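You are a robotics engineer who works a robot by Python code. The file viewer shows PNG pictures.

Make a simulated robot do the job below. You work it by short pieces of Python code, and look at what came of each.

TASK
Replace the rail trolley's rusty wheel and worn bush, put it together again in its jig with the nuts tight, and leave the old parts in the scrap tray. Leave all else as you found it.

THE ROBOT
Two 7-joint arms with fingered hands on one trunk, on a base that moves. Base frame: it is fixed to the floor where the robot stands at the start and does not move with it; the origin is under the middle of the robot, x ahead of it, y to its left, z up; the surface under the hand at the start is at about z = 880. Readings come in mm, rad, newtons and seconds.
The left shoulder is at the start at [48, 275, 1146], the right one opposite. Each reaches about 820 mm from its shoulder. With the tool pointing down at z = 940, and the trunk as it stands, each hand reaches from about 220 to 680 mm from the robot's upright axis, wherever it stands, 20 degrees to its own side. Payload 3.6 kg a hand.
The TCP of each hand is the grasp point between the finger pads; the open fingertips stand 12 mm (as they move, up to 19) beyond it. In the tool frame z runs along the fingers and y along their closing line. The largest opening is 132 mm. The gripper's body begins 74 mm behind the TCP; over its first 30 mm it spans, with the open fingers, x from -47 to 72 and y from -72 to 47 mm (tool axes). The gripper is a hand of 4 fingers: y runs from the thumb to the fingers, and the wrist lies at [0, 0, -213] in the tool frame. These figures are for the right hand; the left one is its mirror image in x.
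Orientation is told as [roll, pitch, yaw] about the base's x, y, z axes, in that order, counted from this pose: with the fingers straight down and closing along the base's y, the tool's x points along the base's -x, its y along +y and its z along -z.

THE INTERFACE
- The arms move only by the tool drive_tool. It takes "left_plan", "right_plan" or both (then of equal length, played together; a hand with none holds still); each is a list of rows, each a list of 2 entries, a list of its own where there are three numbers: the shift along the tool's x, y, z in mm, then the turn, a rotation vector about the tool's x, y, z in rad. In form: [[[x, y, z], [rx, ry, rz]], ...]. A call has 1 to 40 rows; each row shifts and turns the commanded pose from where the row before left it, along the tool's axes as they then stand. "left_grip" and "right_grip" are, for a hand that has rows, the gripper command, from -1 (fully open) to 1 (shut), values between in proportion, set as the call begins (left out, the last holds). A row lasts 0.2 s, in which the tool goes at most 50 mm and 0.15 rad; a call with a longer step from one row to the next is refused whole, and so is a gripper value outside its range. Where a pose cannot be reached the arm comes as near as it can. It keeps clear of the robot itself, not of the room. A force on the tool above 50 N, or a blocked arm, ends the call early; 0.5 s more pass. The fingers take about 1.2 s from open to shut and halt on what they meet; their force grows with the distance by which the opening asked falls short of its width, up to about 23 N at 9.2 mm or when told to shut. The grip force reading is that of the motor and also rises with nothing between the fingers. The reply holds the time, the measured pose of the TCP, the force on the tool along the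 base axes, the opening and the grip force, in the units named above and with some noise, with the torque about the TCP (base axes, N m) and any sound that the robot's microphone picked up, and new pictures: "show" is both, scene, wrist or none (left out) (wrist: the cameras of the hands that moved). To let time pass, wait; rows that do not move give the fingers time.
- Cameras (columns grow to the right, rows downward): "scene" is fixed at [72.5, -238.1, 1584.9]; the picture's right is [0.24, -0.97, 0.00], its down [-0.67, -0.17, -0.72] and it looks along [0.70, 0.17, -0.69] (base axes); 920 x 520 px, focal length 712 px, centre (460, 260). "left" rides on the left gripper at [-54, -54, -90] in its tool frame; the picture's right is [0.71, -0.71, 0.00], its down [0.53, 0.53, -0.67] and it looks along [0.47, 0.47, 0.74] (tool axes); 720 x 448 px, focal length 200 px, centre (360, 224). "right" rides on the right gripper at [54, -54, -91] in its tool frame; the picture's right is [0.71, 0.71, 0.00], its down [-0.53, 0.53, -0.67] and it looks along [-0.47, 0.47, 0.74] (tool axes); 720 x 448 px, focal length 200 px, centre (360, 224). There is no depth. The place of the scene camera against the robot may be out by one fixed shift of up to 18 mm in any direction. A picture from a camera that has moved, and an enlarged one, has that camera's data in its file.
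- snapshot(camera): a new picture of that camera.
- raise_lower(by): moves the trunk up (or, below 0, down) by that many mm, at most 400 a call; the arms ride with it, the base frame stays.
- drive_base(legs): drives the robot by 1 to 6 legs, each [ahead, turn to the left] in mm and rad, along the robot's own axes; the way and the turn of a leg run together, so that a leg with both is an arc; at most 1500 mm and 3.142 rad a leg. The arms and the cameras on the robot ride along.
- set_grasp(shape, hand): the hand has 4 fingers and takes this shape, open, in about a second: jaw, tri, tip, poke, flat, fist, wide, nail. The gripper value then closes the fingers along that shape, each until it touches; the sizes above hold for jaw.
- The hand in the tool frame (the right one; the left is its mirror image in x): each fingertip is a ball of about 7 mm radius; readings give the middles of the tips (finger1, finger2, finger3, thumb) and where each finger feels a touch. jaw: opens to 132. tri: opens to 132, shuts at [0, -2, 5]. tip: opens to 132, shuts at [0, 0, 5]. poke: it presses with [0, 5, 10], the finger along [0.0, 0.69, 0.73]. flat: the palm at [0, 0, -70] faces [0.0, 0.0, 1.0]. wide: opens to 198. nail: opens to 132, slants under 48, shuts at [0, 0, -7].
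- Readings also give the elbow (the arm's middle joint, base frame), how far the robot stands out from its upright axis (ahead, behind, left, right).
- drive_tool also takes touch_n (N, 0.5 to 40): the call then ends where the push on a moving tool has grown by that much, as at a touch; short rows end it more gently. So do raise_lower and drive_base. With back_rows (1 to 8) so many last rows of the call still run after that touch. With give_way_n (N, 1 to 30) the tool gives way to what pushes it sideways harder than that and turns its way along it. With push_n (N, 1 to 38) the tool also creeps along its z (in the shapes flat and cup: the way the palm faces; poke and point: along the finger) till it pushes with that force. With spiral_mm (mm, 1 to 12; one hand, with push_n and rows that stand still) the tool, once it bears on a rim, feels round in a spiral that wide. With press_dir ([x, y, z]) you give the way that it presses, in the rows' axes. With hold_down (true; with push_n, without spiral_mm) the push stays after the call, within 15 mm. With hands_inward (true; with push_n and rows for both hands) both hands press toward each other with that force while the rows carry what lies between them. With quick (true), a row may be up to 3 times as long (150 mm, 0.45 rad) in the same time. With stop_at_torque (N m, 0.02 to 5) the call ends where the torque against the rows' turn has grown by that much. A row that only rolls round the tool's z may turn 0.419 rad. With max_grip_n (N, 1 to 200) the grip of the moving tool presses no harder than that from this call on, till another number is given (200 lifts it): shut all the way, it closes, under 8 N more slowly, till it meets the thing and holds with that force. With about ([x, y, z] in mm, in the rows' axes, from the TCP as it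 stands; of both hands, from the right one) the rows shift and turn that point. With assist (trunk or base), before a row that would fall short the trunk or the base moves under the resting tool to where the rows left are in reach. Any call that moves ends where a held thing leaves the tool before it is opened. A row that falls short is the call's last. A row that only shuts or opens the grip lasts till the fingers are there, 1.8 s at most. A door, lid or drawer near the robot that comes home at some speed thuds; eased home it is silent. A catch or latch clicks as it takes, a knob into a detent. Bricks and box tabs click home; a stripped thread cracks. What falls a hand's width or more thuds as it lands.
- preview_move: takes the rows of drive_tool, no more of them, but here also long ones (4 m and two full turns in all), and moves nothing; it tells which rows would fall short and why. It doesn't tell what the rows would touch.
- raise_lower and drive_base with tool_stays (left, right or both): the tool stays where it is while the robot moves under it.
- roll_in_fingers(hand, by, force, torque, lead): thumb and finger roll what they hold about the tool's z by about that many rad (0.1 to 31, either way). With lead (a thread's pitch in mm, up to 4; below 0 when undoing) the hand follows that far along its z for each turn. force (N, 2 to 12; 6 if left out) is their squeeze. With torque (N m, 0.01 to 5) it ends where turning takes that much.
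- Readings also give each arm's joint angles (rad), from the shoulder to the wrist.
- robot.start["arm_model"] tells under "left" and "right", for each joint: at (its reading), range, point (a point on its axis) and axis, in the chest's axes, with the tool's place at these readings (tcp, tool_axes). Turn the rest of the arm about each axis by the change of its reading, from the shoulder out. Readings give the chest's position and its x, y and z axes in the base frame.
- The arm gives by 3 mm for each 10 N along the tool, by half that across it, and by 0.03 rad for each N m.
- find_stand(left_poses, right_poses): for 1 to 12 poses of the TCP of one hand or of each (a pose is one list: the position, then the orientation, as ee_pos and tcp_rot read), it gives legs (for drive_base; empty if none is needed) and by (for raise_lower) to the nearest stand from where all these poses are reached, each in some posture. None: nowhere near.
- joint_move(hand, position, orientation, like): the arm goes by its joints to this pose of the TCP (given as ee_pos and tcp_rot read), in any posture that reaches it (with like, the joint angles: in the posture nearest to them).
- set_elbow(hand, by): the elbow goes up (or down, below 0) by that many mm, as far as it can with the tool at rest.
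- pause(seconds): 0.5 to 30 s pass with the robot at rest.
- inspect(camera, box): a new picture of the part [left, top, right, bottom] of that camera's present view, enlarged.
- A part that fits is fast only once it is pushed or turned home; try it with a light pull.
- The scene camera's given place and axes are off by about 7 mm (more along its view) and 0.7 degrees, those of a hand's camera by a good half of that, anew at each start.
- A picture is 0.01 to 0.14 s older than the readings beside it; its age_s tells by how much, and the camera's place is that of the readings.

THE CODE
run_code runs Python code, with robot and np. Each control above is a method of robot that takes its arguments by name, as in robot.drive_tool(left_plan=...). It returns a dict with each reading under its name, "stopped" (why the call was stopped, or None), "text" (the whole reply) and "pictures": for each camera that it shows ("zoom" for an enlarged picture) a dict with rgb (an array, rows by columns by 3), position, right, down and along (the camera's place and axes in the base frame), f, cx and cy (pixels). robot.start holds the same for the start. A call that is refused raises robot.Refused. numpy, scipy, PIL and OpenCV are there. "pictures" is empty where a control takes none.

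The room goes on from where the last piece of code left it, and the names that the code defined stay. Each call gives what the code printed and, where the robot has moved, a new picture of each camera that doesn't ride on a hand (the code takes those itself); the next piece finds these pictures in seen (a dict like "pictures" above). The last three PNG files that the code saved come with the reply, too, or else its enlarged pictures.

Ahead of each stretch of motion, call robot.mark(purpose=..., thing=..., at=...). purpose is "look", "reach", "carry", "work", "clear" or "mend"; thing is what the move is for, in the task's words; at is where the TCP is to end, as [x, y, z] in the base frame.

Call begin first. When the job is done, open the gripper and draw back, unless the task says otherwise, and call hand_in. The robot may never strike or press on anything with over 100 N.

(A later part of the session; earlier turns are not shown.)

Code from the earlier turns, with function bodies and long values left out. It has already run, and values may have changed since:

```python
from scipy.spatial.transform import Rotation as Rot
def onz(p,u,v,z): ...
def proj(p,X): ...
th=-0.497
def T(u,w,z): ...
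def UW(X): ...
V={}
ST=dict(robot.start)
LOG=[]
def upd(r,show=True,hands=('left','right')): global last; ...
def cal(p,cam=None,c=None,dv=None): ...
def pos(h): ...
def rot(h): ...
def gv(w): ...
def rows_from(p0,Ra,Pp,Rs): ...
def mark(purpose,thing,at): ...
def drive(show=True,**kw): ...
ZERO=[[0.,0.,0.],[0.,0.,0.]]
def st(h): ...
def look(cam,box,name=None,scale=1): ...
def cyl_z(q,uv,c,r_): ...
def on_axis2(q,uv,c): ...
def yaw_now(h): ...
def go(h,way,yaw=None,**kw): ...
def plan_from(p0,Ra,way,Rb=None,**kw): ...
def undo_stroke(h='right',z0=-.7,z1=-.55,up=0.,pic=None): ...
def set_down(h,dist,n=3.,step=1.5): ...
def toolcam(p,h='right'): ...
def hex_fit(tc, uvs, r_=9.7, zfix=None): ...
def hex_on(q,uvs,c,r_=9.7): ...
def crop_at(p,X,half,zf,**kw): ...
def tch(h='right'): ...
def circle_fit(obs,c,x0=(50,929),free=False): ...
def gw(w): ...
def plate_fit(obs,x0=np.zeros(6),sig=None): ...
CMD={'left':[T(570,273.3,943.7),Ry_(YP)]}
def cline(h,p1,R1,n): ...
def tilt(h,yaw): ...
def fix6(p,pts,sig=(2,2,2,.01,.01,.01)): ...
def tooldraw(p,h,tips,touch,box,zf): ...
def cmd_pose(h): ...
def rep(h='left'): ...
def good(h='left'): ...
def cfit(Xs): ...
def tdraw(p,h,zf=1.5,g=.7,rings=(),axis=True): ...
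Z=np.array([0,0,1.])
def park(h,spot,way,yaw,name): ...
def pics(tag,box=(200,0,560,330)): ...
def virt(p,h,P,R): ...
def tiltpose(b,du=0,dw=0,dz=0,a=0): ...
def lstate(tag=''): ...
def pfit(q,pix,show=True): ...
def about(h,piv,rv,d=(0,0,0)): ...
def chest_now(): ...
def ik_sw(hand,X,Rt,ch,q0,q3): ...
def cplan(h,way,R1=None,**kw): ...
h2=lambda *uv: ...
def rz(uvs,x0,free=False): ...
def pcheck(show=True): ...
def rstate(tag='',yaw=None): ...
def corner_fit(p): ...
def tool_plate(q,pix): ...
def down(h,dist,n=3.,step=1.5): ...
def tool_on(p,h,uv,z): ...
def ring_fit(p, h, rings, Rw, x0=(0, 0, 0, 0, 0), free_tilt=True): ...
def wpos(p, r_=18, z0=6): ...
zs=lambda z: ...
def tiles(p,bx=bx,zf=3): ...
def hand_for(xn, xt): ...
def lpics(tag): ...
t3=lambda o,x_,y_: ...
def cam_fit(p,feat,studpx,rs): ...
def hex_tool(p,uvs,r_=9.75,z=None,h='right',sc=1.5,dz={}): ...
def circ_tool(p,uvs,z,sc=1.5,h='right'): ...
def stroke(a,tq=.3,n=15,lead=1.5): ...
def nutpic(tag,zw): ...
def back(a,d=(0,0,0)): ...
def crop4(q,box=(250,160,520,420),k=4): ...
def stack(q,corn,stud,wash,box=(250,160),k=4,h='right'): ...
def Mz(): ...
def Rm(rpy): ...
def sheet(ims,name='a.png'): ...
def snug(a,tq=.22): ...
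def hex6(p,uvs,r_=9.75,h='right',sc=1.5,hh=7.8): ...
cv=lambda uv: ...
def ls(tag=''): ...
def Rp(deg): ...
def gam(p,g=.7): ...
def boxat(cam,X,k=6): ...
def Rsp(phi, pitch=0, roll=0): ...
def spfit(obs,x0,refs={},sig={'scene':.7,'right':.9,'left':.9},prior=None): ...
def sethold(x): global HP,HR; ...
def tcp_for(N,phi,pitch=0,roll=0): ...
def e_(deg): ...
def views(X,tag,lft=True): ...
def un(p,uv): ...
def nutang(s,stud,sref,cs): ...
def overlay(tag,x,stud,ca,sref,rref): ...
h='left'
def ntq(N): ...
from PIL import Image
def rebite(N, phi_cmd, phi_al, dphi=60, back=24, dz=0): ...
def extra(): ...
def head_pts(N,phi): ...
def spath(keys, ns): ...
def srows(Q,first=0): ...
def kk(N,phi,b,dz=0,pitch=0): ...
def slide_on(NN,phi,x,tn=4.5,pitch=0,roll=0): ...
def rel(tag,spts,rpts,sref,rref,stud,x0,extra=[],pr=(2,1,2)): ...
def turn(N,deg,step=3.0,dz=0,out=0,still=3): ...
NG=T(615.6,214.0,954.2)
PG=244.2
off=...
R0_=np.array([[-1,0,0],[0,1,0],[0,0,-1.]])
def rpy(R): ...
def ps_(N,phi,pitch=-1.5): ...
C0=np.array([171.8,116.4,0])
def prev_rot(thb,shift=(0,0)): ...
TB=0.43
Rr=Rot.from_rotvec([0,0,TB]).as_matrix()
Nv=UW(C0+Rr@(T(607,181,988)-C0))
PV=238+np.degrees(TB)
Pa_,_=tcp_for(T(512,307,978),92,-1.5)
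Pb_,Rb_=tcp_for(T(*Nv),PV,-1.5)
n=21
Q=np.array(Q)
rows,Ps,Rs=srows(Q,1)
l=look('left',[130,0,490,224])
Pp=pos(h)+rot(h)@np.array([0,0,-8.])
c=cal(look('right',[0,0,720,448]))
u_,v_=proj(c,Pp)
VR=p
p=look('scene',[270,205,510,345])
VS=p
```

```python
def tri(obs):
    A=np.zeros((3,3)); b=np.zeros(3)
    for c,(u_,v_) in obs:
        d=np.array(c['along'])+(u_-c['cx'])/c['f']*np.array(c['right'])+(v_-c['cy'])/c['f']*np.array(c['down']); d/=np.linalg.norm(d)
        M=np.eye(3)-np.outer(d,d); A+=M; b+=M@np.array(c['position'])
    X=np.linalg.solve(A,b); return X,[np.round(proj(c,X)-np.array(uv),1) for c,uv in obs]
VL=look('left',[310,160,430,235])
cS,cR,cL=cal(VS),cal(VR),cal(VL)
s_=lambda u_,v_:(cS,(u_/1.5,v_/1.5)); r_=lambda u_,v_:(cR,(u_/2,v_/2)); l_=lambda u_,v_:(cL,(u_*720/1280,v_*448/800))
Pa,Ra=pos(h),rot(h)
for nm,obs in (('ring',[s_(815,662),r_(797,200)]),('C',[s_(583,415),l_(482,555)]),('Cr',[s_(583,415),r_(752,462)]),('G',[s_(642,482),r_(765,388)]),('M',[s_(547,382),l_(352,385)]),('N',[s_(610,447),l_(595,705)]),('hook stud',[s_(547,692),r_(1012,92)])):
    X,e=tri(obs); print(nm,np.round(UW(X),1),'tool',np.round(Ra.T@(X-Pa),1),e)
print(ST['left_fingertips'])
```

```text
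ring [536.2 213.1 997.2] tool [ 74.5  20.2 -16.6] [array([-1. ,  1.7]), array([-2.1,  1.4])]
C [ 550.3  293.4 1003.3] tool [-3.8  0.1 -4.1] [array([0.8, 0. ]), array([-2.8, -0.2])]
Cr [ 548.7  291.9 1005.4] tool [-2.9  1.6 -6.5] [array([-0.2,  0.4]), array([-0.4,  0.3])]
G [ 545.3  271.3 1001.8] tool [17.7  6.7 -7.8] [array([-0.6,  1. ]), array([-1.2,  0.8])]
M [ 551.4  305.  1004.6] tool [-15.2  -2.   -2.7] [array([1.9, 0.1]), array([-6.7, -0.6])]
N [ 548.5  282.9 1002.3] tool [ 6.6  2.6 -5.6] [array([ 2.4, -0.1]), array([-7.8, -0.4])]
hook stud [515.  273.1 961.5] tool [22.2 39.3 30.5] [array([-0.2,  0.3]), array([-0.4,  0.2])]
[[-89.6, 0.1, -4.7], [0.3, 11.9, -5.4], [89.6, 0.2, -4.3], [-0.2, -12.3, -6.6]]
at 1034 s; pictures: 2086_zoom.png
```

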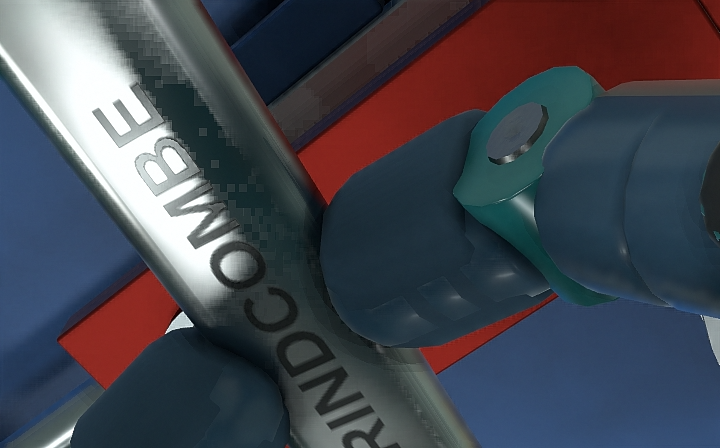

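```python
for i,l in enumerate(LOG):
    if 880<l['time_s']<990 and (l['left_shape']!='jaw' or UW(np.array(l['left_ee_pos']))[2]<1000):
        rp=np.array(l['left_tcp_rot']); 
        print(i,l['time_s'],np.round(UW(np.array(l['left_ee_pos'])),1),'rp',rp[:2],'beta %.0f'%np.degrees(rp[2]-th),l['left_shape'],'w',l['left_grip_width'],'gf',l['left_finger_force'],'Fz',l['left_force'][2],[t for t in l['left_fingertips']],l.get('left_touch'),(l.get('stopped') or '')[:20])
```

```text
-8.7], [0.4, -19.7, -5.9]] None 
332 902.1 [ 440.9  420.2 1001.7] rp [0.001 0.003] beta -0 nail w 27.8 gf 0.1 Fz 0.1 [[-95.4, 0.1, -9.0], [-0.2, 20.3, -6.6], [95.3, 0.1, -8.7], [0.4, -19.7, -5.9]] None 
333 907.0 [ 440.8  420.1 1001.7] rp [0.001 0.003] beta -0 nail w 27.8 gf 0.0 Fz 0.1 [[-95.4, 0.1, -9.0], [-0.2, 20.3, -6.6], [95.3, 0.1, -8.7], [0.4, -19.7, -5.9]] None 
334 911.0 [ 440.6  420.1 1001.3] rp [0.001 0.003] beta -0 nail w 27.8 gf 0.1 Fz 0.2 [[-95.4, 0.1, -9.0], [-0.2, 20.3, -6.6], [95.3, 0.1, -8.7], [0.4, -19.7, -5.9]] None 
335 915.1 [ 440.8  420.1 1001.7] rp [0.001 0.003] beta -0 nail w 27.8 gf 0.1 Fz 0.6 [[-95.4, 0.1, -9.0], [-0.2, 20.3, -6.6], [95.3, 0.1, -8.7], [0.4, -19.7, -5.9]] None 
336 918.4 [ 440.9  420.4 1001.7] rp [0.001 0.003] beta -0 nail w 27.8 gf 0.1 Fz -0.4 [[-95.4, 0.1, -9.0], [-0.2, 20.3, -6.6], [95.3, 0.1, -8.7], [0.4, -19.7, -5.9]] None 
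337 921.7 [ 440.8  420.1 1001.7] rp [0.001 0.003] beta -0 nail w 27.8 gf 0.0 Fz 1.2 [[-95.4, 0.1, -9.0], [-0.2, 20.3, -6.6], [95.3, 0.1, -8.7], [0.4, -19.7, -5.9]] None 
338 924.8 [ 440.9  420.2 1001.3] rp [0.001 0.004] beta -0 nail w 27.8 gf 0.1 Fz -0.4 [[-95.4, 0.1, -9.0], [-0.2, 20.3, -6.6], [95.3, 0.1, -8.7], [0.4, -19.7, -5.9]] None 
339 928.1 [ 440.8  420.1 1001.7] rp [0.001 0.003] beta -0 nail w 27.8 gf 0.2 Fz -0.7 [[-95.4, 0.1, -9.0], [-0.2, 20.3, -6.6], [95.3, 0.1, -8.7], [0.4, -19.7, -5.9]] None 
340 931.2 [ 441.   420.4 1001.6] rp [0.001 0.003] beta -0 nail w 27.8 gf 0.1 Fz 1.6 [[-95.4, 0.1, -9.0], [-0.2, 20.3, -6.6], [95.3, 0.1, -8.7], [0.4, -19.7, -5.9]] None 
341 933.6 [ 440.8  420.1 1001.7] rp [0.001 0.003] beta -0 nail w 27.8 gf 0.1 Fz -0.2 [[-95.4, 0.1, -9.0], [-0.2, 20.3, -6.6], [95.3, 0.1, -8.7], [0.4, -19.7, -5.9]] None 
342 938.2 [ 440.6  420.2 1001.2] rp [0.001 0.003] beta -0 nail w 27.8 gf 0.1 Fz 0.1 [[-95.4, 0.1, -9.0], [-0.2, 20.3, -6.6], [95.3, 0.1, -8.7], [0.4, -19.7, -5.9]] None stopped in row 11 (r
343 939.7 [ 440.7  419.  1001.3] rp [0.001 0.003] beta -0 nail w 27.8 gf 0.1 Fz 0.2 [[-95.4, 0.1, -9.0], [-0.2, 20.3, -6.6], [95.3, 0.1, -8.7], [0.4, -19.7, -5.9]] None 
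344 944.0 [560.3 549.7 894.5] rp [-0.003  0.003] beta -45 nail w 48.0 gf 0.1 Fz -0.2 [[-95.4, 0.1, -9.0], [-0.8, 30.2, -6.9], [95.3, 0.1, -8.7], [-0.1, -30.1, -7.0]] None 
345 945.6 [559.5 548.9 879.6] rp [-0.001  0.003] beta -45 nail w 48.3 gf 0.0 Fz 1.3 [[-95.4, 0.1, -9.0], [-0.8, 30.2, -6.9], [95.3, 0.1, -8.7], [-0.1, -30.1, -7.0]] [None, [-1.4, 26.3, -0.5], None, None] 
346 947.7 [559.  551.1 903. ] rp [-0.047 -0.116] beta -45 nail w 3.9 gf 0.2 Fz 0.1 [[-95.5, -0.2, -10.7], [0.0, 8.4, -5.6], [95.6, -0.6, -9.8], [0.3, -10.1, -7.5]] None 
347 950.0 [561.4 547.6 879.3] rp [0.    0.002] beta -45 nail w 47.8 gf 5.3 Fz 3.6 [[-95.5, -0.2, -10.7], [-0.5, 28.3, -6.3], [95.6, -0.6, -9.8], [-0.5, -29.8, -7.0]] [None, [-1.8, 26.1, 0.7], None, [0.8, -26.6, 0.2]] 
348 950.8 [561.6 547.6 879.4] rp [-0.002  0.002] beta -45 nail w 35.8 gf 10.2 Fz 4.5 [[-91.8, 0.0, -5.4], [0.0, 22.7, -8.3], [91.4, 0.2, -4.7], [0.2, -24.0, -6.5]] [[-92.8, 0.3, -0.2], [2.0, 17.7, -6.3], [92.0, 0.0, -0.7], [2.0, -19.3, -4.3]] stopped in row 1 (le
349 951.9 [560.7 550.3 902. ] rp [-0.023 -0.064] beta -45 nail w 34.2 gf 10.1 Fz -0.2 [[-82.9, -0.7, 0.8], [0.3, 21.2, -8.6], [84.4, 0.0, -0.5], [0.2, -24.0, -6.5]] [None, [0.4, 18.3, -5.9], None, [1.7, -19.5, -4.3]] 
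350 955.0 [475.7 387.6 894.6] rp [-0.034 -0.066] beta -45 nail w 34.2 gf 9.6 Fz -0.6 [[-82.9, -0.7, 0.8], [0.3, 21.2, -8.6], [80.9, 0.4, 1.9], [0.2, -24.0, -6.5]] [None, [1.8, 17.6, -4.2], None, [1.8, -20.4, -3.9]] 
351 956.5 [475.7 387.7 894.9] rp [-0.034 -0.066] beta -45 nail w 47.1 gf 0.0 Fz 0.7 [[-95.8, 0.9, -8.0], [0.1, 28.9, -7.5], [95.0, 0.3, -7.7], [0.0, -30.2, -6.7]] None 
352 959.5 [426.2 498.5 927.6] rp [ 0.002 -0.004] beta -112 nail w 47.1 gf 0.0 Fz -0.7 [[-93.8, 0.5, -8.5], [0.1, 28.9, -7.5], [96.0, 0.2, -10.0], [0.0, -30.2, -6.7]] None 
353 960.4 [426.3 498.5 927.5] rp [ 0.001 -0.004] beta -112 jaw w 126.6 gf 0.1 Fz 0.0 [[-70.0, 0.2, 8.0], [0.6, 70.8, 6.4], [73.5, -0.3, 5.6], [0.1, -70.0, 5.9]] None 
354 962.1 [433.5 492.2 899.4] rp [-0.002 -0.003] beta -113 jaw w 57.3 gf 4.7 Fz 0.2 [[-32.5, -0.1, 6.0], [-0.2, 32.0, 5.4], [31.7, -0.1, 5.0], [-0.3, -38.3, 5.4]] None 
355 963.9 [432.2 492.7 892.5] rp [-0.002 -0.003] beta -113 jaw w 53.8 gf 0.0 Fz 1.7 [[-34.7, 0.3, 5.1], [0.0, 32.2, 5.4], [32.8, -0.8, 4.7], [-0.1, -32.3, 4.8]] [None, None, [33.7, -0.7, 13.9], None] stopped in row 5 (le
356 965.5 [432.6 492.8 892.3] rp [-0.002 -0.003] beta -113 jaw w 22.7 gf 16.3 Fz 0.4 [[-8.0, 0.4, -0.8], [0.8, 10.1, 1.3], [11.4, 0.4, 1.0], [0.7, -9.1, 0.4]] [None, [-2.5, 6.4, -1.4], [10.2, -3.8, -3.2], [4.5, -16.9, -14.3]] 
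357 966.1 [432.5 492.5 892.5] rp [-0.002 -0.003] beta -113 jaw w 18.0 gf 15.5 Fz 0.2 [[-4.7, 0.1, -1.1], [0.3, 4.4, -0.1], [7.6, 0.1, -0.9], [0.8, -7.5, 0.6]] [None, None, None, [4.2, -14.4, -16.4]] 
358 966.9 [432.7 492.4 892.8] rp [-0.002 -0.003] beta -113 jaw w 15.6 gf 0.1 Fz 0.6 [[-14.1, 0.4, 4.8], [0.1, 12.1, 3.7], [13.9, 0.7, 4.7], [0.0, -14.8, 4.9]] [[-23.1, 4.4, -9.1], None, [12.5, -4.3, 0.4], [1.8, -14.6, 8.9]] 
359 967.8 [432.1 492.6 892.7] rp [-0.002 -0.003] beta -113 jaw w 34.6 gf 13.7 Fz -1.1 [[-21.8, -0.5, 4.3], [-0.4, 19.1, 3.4], [22.3, 0.4, 4.2], [0.4, -23.4, 5.1]] [[-19.2, 4.1, 3.7], [-3.6, 15.1, 2.9], [18.0, -4.5, 3.7], None] 
360 968.8 [431.7 491.  893.3] rp [-0.002 -0.003] beta -113 jaw w 63.0 gf 0.1 Fz 0.4 [[-39.6, -0.2, 4.9], [0.3, 37.6, 5.4], [38.4, 0.6, 4.7], [0.4, -36.6, 4.6]] None 
361 969.3 [431.6 491.2 893.2] rp [-0.002 -0.003] beta -113 jaw w 62.7 gf 0.0 Fz 0.6 [[-37.6, 0.5, 5.0], [0.3, 37.6, 5.4], [38.4, 0.6, 4.7], [0.4, -36.6, 4.6]] None 
362 972.3 [433.  485.6 918.7] rp [ 0.002 -0.001] beta -51 jaw w 62.7 gf 0.0 Fz 0.6 [[-37.6, 0.5, 5.0], [0.3, 37.6, 5.4], [38.4, 0.6, 4.7], [0.4, -36.6, 4.6]] None 
363 973.2 [433.  485.5 918.6] rp [ 0.002 -0.001] beta -52 nail w 129.0 gf 0.1 Fz -0.3 [[-90.0, -0.4, -5.0], [-0.1, 71.4, 6.3], [89.0, -0.1, -4.3], [0.4, -71.5, 5.8]] None 
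364 977.1 [433.6 486.9 892.5] rp [ 0.    -0.001] beta -53 nail w 27.9 gf 0.0 Fz -0.5 [[-96.2, -0.3, -10.5], [-0.2, 20.6, -7.5], [95.9, -0.4, -9.3], [0.4, -20.7, -7.1]] None 
365 978.4 [433.9 485.6 882.2] rp [ 0.    -0.001] beta -53 nail w 27.9 gf 0.1 Fz -0.4 [[-96.2, -0.3, -10.5], [-0.2, 20.6, -7.5], [95.9, -0.4, -9.3], [0.4, -20.7, -7.1]] None 
366 979.9 [433.9 485.6 882.2] rp [0.    0.001] beta -53 nail w 14.7 gf 9.4 Fz 0.3 [[-87.2, 0.1, -3.5], [-0.1, 12.7, -6.2], [89.2, 0.1, -2.6], [-0.4, -14.1, -7.7]] [[-87.2, 0.9, 3.6], [0.8, 9.2, -7.1], [91.3, -1.9, 0.8], [-0.9, -9.0, -6.9]] 
367 981.7 [433.5 486.8 911.7] rp [-0.004  0.   ] beta -53 nail w 15.0 gf 8.5 Fz -2.3 [[-75.8, -0.4, 3.9], [-0.1, 12.7, -6.2], [76.5, -0.6, 3.7], [-0.4, -14.1, -7.7]] [None, [1.5, 8.5, -8.0], [69.7, 6.7, -18.6], [-0.1, -8.1, -7.6]] 
368 982.5 [433.5 486.8 911.6] rp [-0.004  0.   ] beta -53 nail w 13.9 gf 20.2 Fz -1.4 [[-75.8, -0.4, 3.9], [-0.2, 13.0, -8.7], [75.6, 0.0, 3.0], [0.6, -11.6, -9.0]] [None, [1.3, 10.1, -8.2], [68.6, 6.2, -19.9], [-0.9, -9.4, -7.0]] 
369 984.4 [443.7 455.7 914.6] rp [-0.07  -0.199] beta -52 nail w 13.8 gf 20.3 Fz -0.4 [[-75.1, 0.3, 4.3], [-0.2, 13.0, -8.7], [75.6, 0.0, 3.0], [0.6, -11.6, -9.0]] [None, [1.2, 10.3, -8.5], [69.5, 6.7, -18.9], [-1.5, -9.3, -7.0]] 
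370 987.3 [536.  437.7 945.3] rp [-0.025 -0.201] beta -41 nail w 13.7 gf 20.2 Fz -0.4 [[-75.1, 0.3, 4.3], [-0.2, 13.0, -8.7], [75.6, 0.0, 3.0], [0.6, -11.6, -9.0]] [None, [1.1, 10.0, -7.6], [69.9, 5.9, -19.3], [-0.9, -9.1, -7.5]] 
371 988.7 [539.7 435.3 943.7] rp [-0.029 -0.208] beta -41 nail w 13.7 gf 20.4 Fz -1.4 [[-75.1, 0.3, 4.3], [-0.2, 13.0, -8.7], [75.6, 0.0, 3.0], [0.6, -11.6, -9.0]] [None, [0.7, 9.6, -8.4], [70.3, 5.5, -20.4], [-0.3, -8.8, -7.6]] stopped in row 5 (le
372 989.9 [535.9 433.8 945.1] rp [-0.032 -0.215] beta -41 nail w 13.6 gf 20.2 Fz -1.9 [[-75.1, 0.3, 4.3], [-0.2, 13.0, -8.7], [75.6, 0.0, 3.0], [0.6, -11.6, -9.0]] [None, [0.5, 9.3, -7.9], [69.5, 5.7, -20.2], [-0.8, -9.3, -7.9]]
at 1034 s; pictures: none, as the robot has not moved
```

```python
def Rlev(beta): return Rot.from_euler('z',np.radians(beta)+th).as_matrix()@R0_
PHD=210; BD=PHD-166
PD=T(483,52,883.5)
Rr=Rot.from_rotvec([0,0,TB]).as_matrix()
P0,R0=CMD[h]
tg=[(T(520,70,985),Rlev(58)),(PD+Z*30,Rlev(BD)),(PD,Rlev(BD)),(PD+Z*30,Rlev(BD)),tcp_for(NG-e_(PG-165)*28+Z*3,PG,-1.5),tcp_for(NG,PG,-1.5)]
print(robot.preview_move(left_plan=rows_from(P0,R0,[C0+Rr@(P-C0) for P,R in tg],[Rr@R for P,R in tg]))['text'])
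c=cal(look('right',[0,0,720,448]))
print('rack',[np.round(UW(onz(c,u_/2,v_/2,886))[:2]) for u_,v_ in [(918,153),(1018,160),(864,322),(936,320)]])
```

```text
every row is in reach
left fingertips at the last pose, as now bent (base frame): [[667.0, 102.0, 975.0], [630.0, 22.0, 956.0], [615.0, -65.0, 936.0], [652.0, 14.0, 958.0]]
rack [array([ 378., -133.]), array([ 323., -131.]), array([375., -27.]), array([323., -30.])]
at 1034 s; pictures: scene, 2088_zoom.png
```

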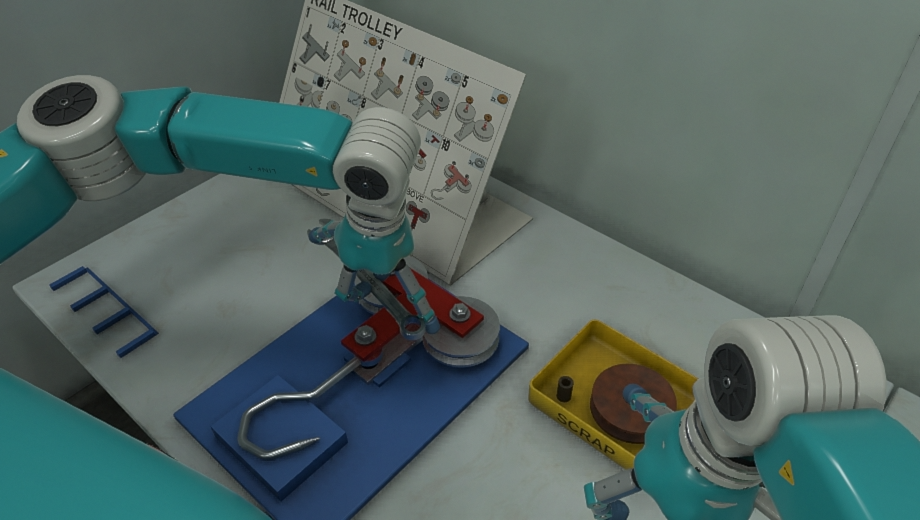

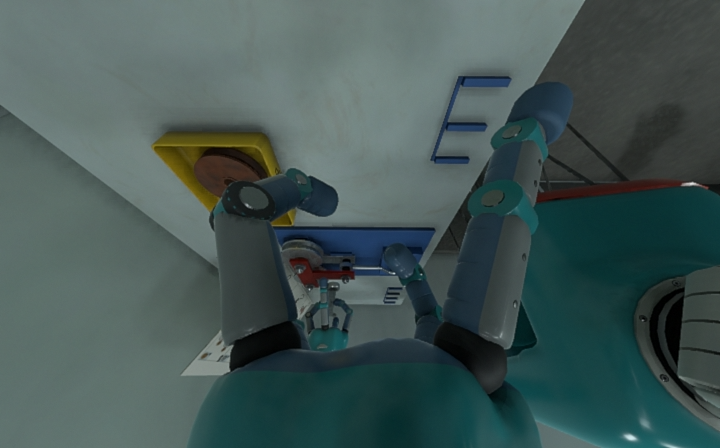

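```python
views(T(615.6,205,952),'g0')
import shutil; shutil.copy('a.png','z1.png'); shutil.copy('b.png','z2.png')
Rm_=Rot.from_rotvec([0,0,-TB]).as_matrix()
mark('carry',"spanner to the nut of the other wheel",C0+Rm_@(pos(h)-C0))
r=robot.drive_base(legs=[[0,-TB]]); upd(r,False); ls('base'); print(extra(), ST['robot x, y, heading'], ST['stands out'])
print('right',np.round(UW(pos('right'))))
```

```text
base t 1035.9 uwz [ 552.9  109.8 1000. ] cmd [549.1 290.1 998.4] beta 139.5 tilt [ 0.238 -0.007 -1.209] F [ 0.6 -0.6 -1.8] M [-0.06  0.01  0.01] w 8.9 gf 5.9 j7 1.145 elbow [ 478.  357. 1203.] 
     [[-89.6, 0.1, -4.7], [0.3, 11.9, -5.4], [89.6, 0.2, -4.3], [-0.2, -12.3, -6.6]] [None, [-1.5, 8.1, -2.2], [79.1, 6.9, -17.3], [-1.0, -8.7, -2.6]]
['stops so far: 1, the hardest at 72 N'] [180.9, 131.7, -0.663] [543.0, 257.0, 346.0, 645.0]
right [ 323. -224. 1068.]
at 1036 s; pictures: scene, c.png, z1.png, z2.png
```

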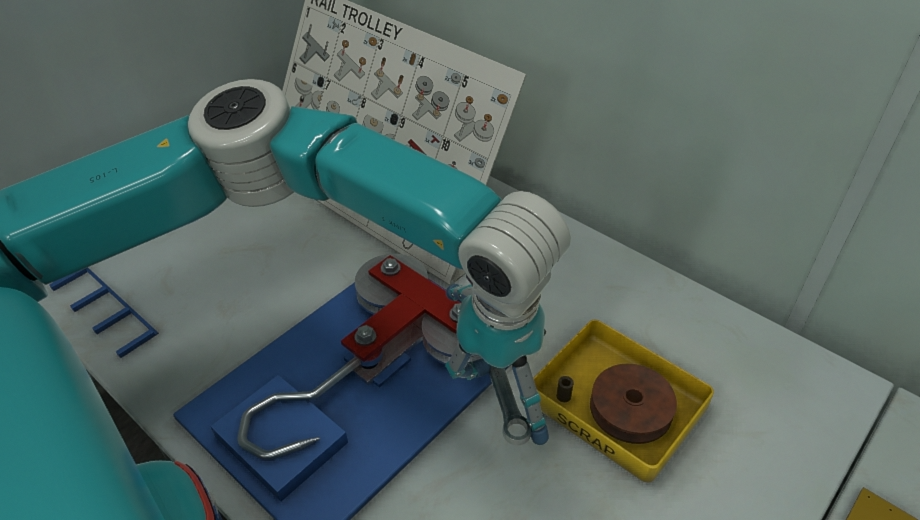

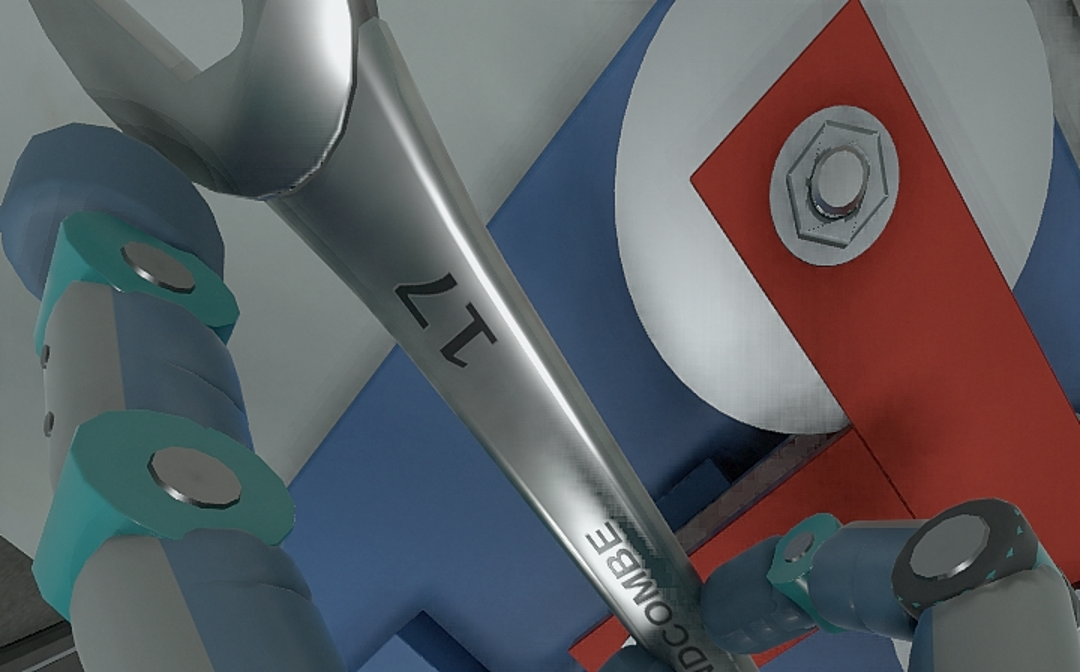

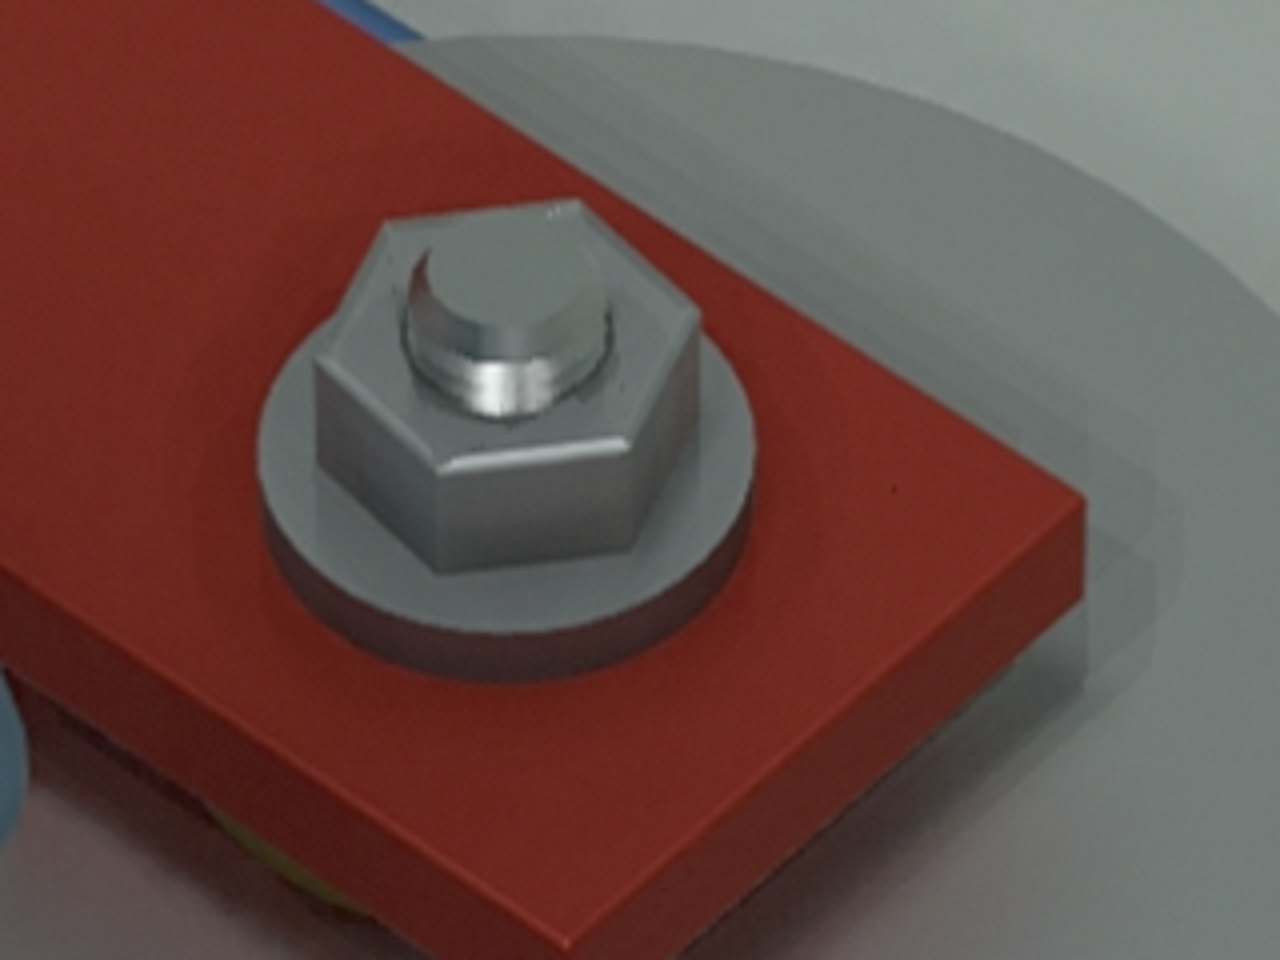

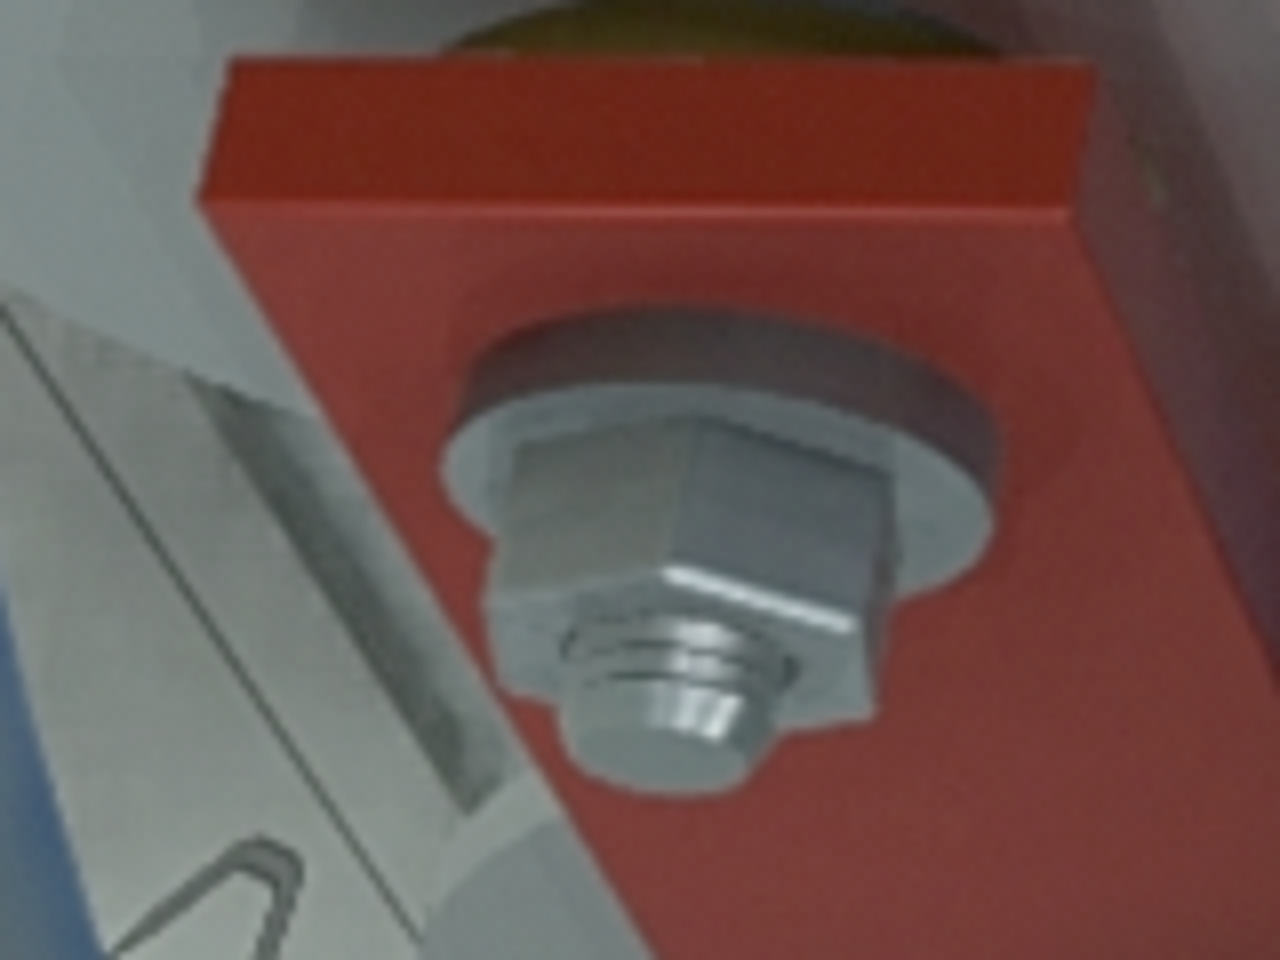

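```python
R0=R0_.copy()
ls('now')
Pc,Rc=cmd_pose(h); print(np.round(UW(Pc),1),np.round(UW(pos(h)),1),np.round(Rot.from_matrix(Rc.T@rot(h)).as_rotvec(),3))
```

```text
now t 1035.9 uwz [ 552.9  109.8 1000. ] cmd [549.1 290.1 998.4] beta 70.3 tilt [ 0.181 -0.132 -0.007] F [ 0.6 -0.6 -1.8] M [-0.06  0.01  0.01] w 8.9 gf 5.9 j7 1.145 elbow [ 478.  357. 1203.] 
     [[-89.6, 0.1, -4.7], [0.3, 11.9, -5.4], [89.6, 0.2, -4.3], [-0.2, -12.3, -6.6]] [None, [-1.5, 8.1, -2.2], [79.1, 6.9, -17.3], [-1.0, -8.7, -2.6]]
[552.5 110.2 999.1] [ 552.9  109.8 1000. ] [ 0.027  0.001 -0.001]
at 1036 s; pictures: scene
```

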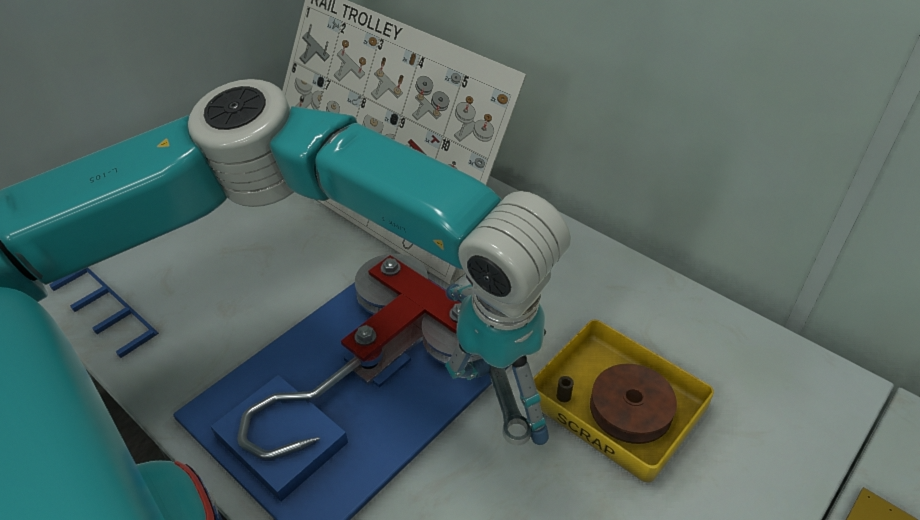

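```python
CMD[h]=[Pc,Rot.from_rotvec([0,0,-0.429]).as_matrix()@CMD[h][1]]
print(np.round(Rot.from_matrix(CMD[h][1].T@rot(h)).as_rotvec(),3))
mark('mend',"lay the spanner down to grip it anew",PD)
rows=cplan(h,[T(492,58,960),T(483,52,901)],Rlev(BD),n=12,rspan=(0,.75))
print(max(np.linalg.norm(r[0]) for r in rows),max(np.linalg.norm(r[1]) for r in rows))
drive(False,left_plan=rows); ls('over')
l=look('left',[130,0,490,224]); gam(l).resize((1080,672),Image.BICUBIC).save('c.png')
```

```text
[-0.001  0.001  0.003]
16.008064350830335 0.07516665701641825
over t 1038.6 uwz [482.2  53.5 901.8] cmd [483.  52. 901.] beta 43.7 tilt [0.001 0.001 0.   ] F [-0.4 -0.2 -1.7] M [-0.01  0.05 -0.01] w 9.0 gf 4.8 j7 0.841 elbow [ 477.  342. 1135.] 
     [[-89.6, 0.1, -4.7], [0.3, 11.9, -5.4], [89.6, 0.2, -4.3], [-0.2, -12.3, -6.6]] [None, [-2.8, 8.8, -1.3], [79.3, 7.0, -18.7], [-1.7, -8.9, -2.3]]
at 1039 s; pictures: scene, c.png
```

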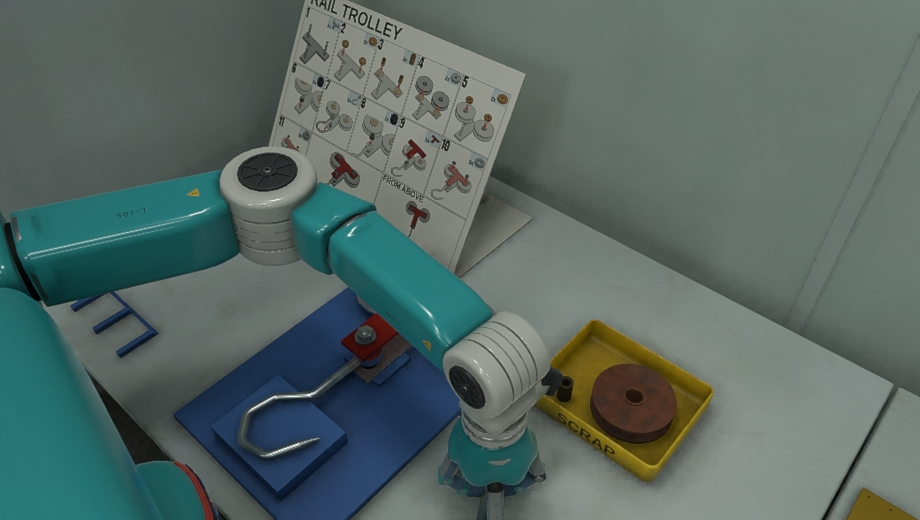

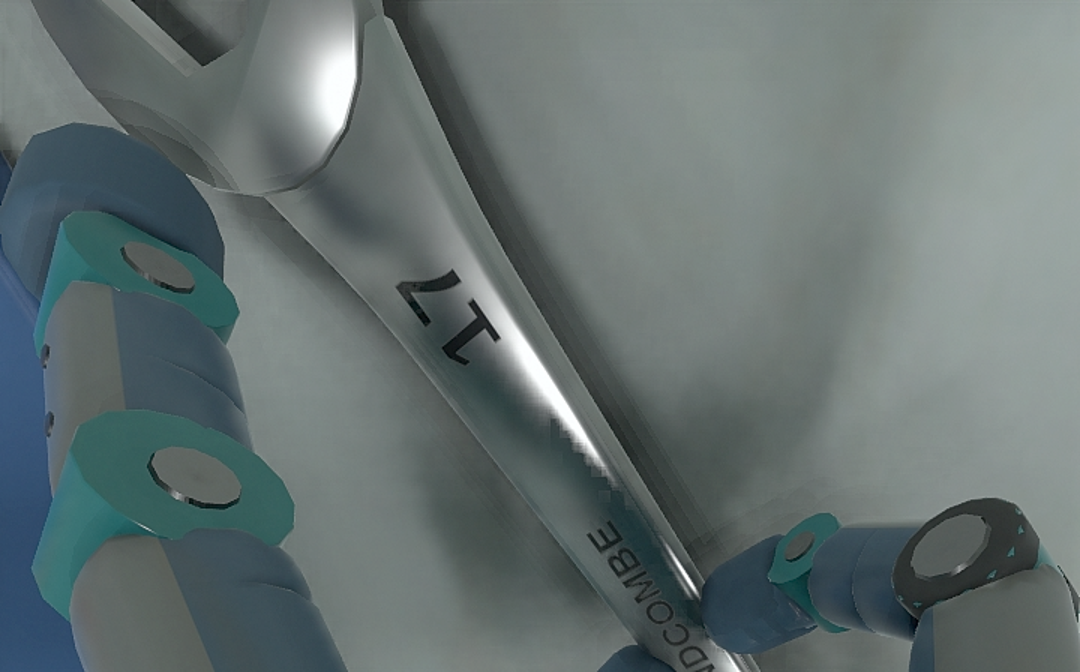

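```python
rows=cline(h,T(483,52,883.3),Rlev(BD),7)
drive(False,left_plan=rows,touch_n=4.5); ls('down')
if last['stopped']: CMD[h][0]=(cmd_pose(h)[0]+pos(h))/2
l=look('left',[130,0,490,224]); gam(l).resize((1080,672),Image.BICUBIC).save('c.png')
```

```text
down t 1040.3 uwz [482.   53.1 885.4] cmd [483.   52.  883.3] beta 43.7 tilt [ 0.002 -0.002 -0.   ] F [-0.4  0.8  1.7] M [ 0.14 -0.21  0.02] w 9.3 gf 4.8 j7 0.843 elbow [ 474.  339. 1127.] 
     [[-90.9, -0.4, -6.0], [0.3, 11.9, -5.4], [89.6, 0.2, -4.3], [-0.2, -12.3, -6.6]] [[-92.3, -2.6, -1.7], [0.5, 9.5, -2.0], None, [-0.2, -7.9, -2.9]]
at 1040 s; pictures: scene, c.png
```

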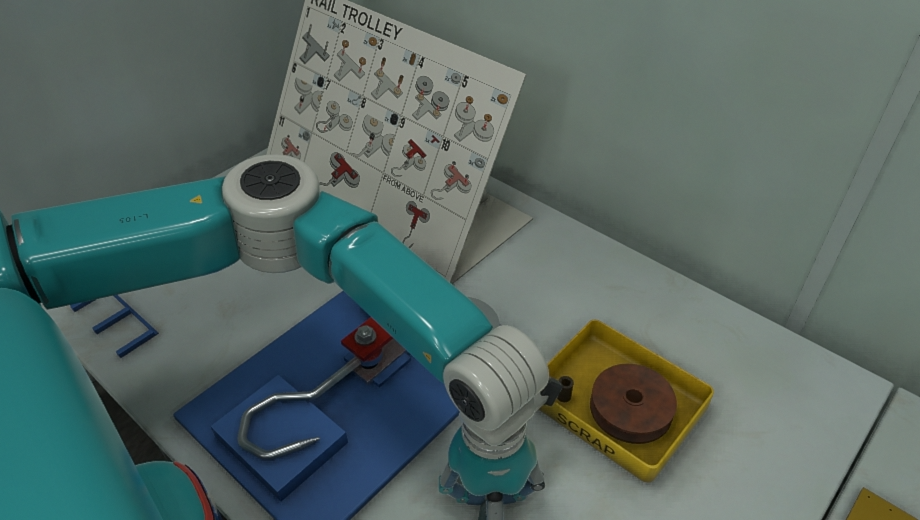

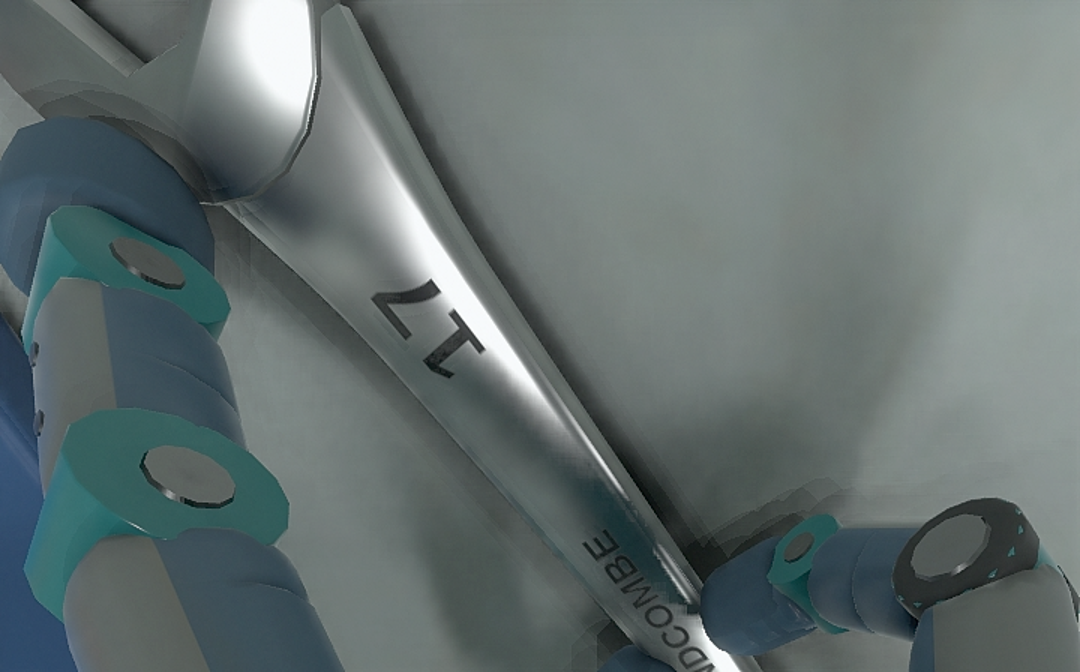

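```python
mark('mend',"grip the spanner anew",T(483,52,882.2))
drive(False,left_plan=[ZERO]*2,left_grip=gv(28)); ls('open')
l=look('left',[130,0,490,224]); V['lg1']=l; gam(l).resize((1080,672),Image.BICUBIC).save('c.png')
p=robot.snapshot(camera='left')['pictures']['left']; p['cam']='left'; gam(p).resize((1440,896),Image.BICUBIC).save('a.png')
c=cal(look('right',[0,0,720,448])); u_,v_=proj(c,T(490,55,885)); print(u_,v_)
p=look('right',[int(u_-60),int(v_-37),int(u_+60),int(v_+38)]); gam(p).resize((1440,900),Image.BICUBIC).save('b.png'); V['rg1']=p
```

```text
open t 1042.0 uwz [483.4  52.8 884.4] cmd [483.   52.  883.3] beta 43.6 tilt [-0.001  0.003 -0.   ] F [-0.4 -0.1  0.7] M [ 0.01  0.   -0.01] w 26.9 gf 0.1 j7 0.838 elbow [ 477.  339. 1127.] 
     [[-97.4, -0.4, -10.5], [0.4, 19.5, -5.9], [92.8, -0.1, -5.8], [0.4, -21.1, -5.9]] None
345.6641312371789 243.84073141150134
at 1042 s; pictures: scene, c.png, a.png, b.png
```

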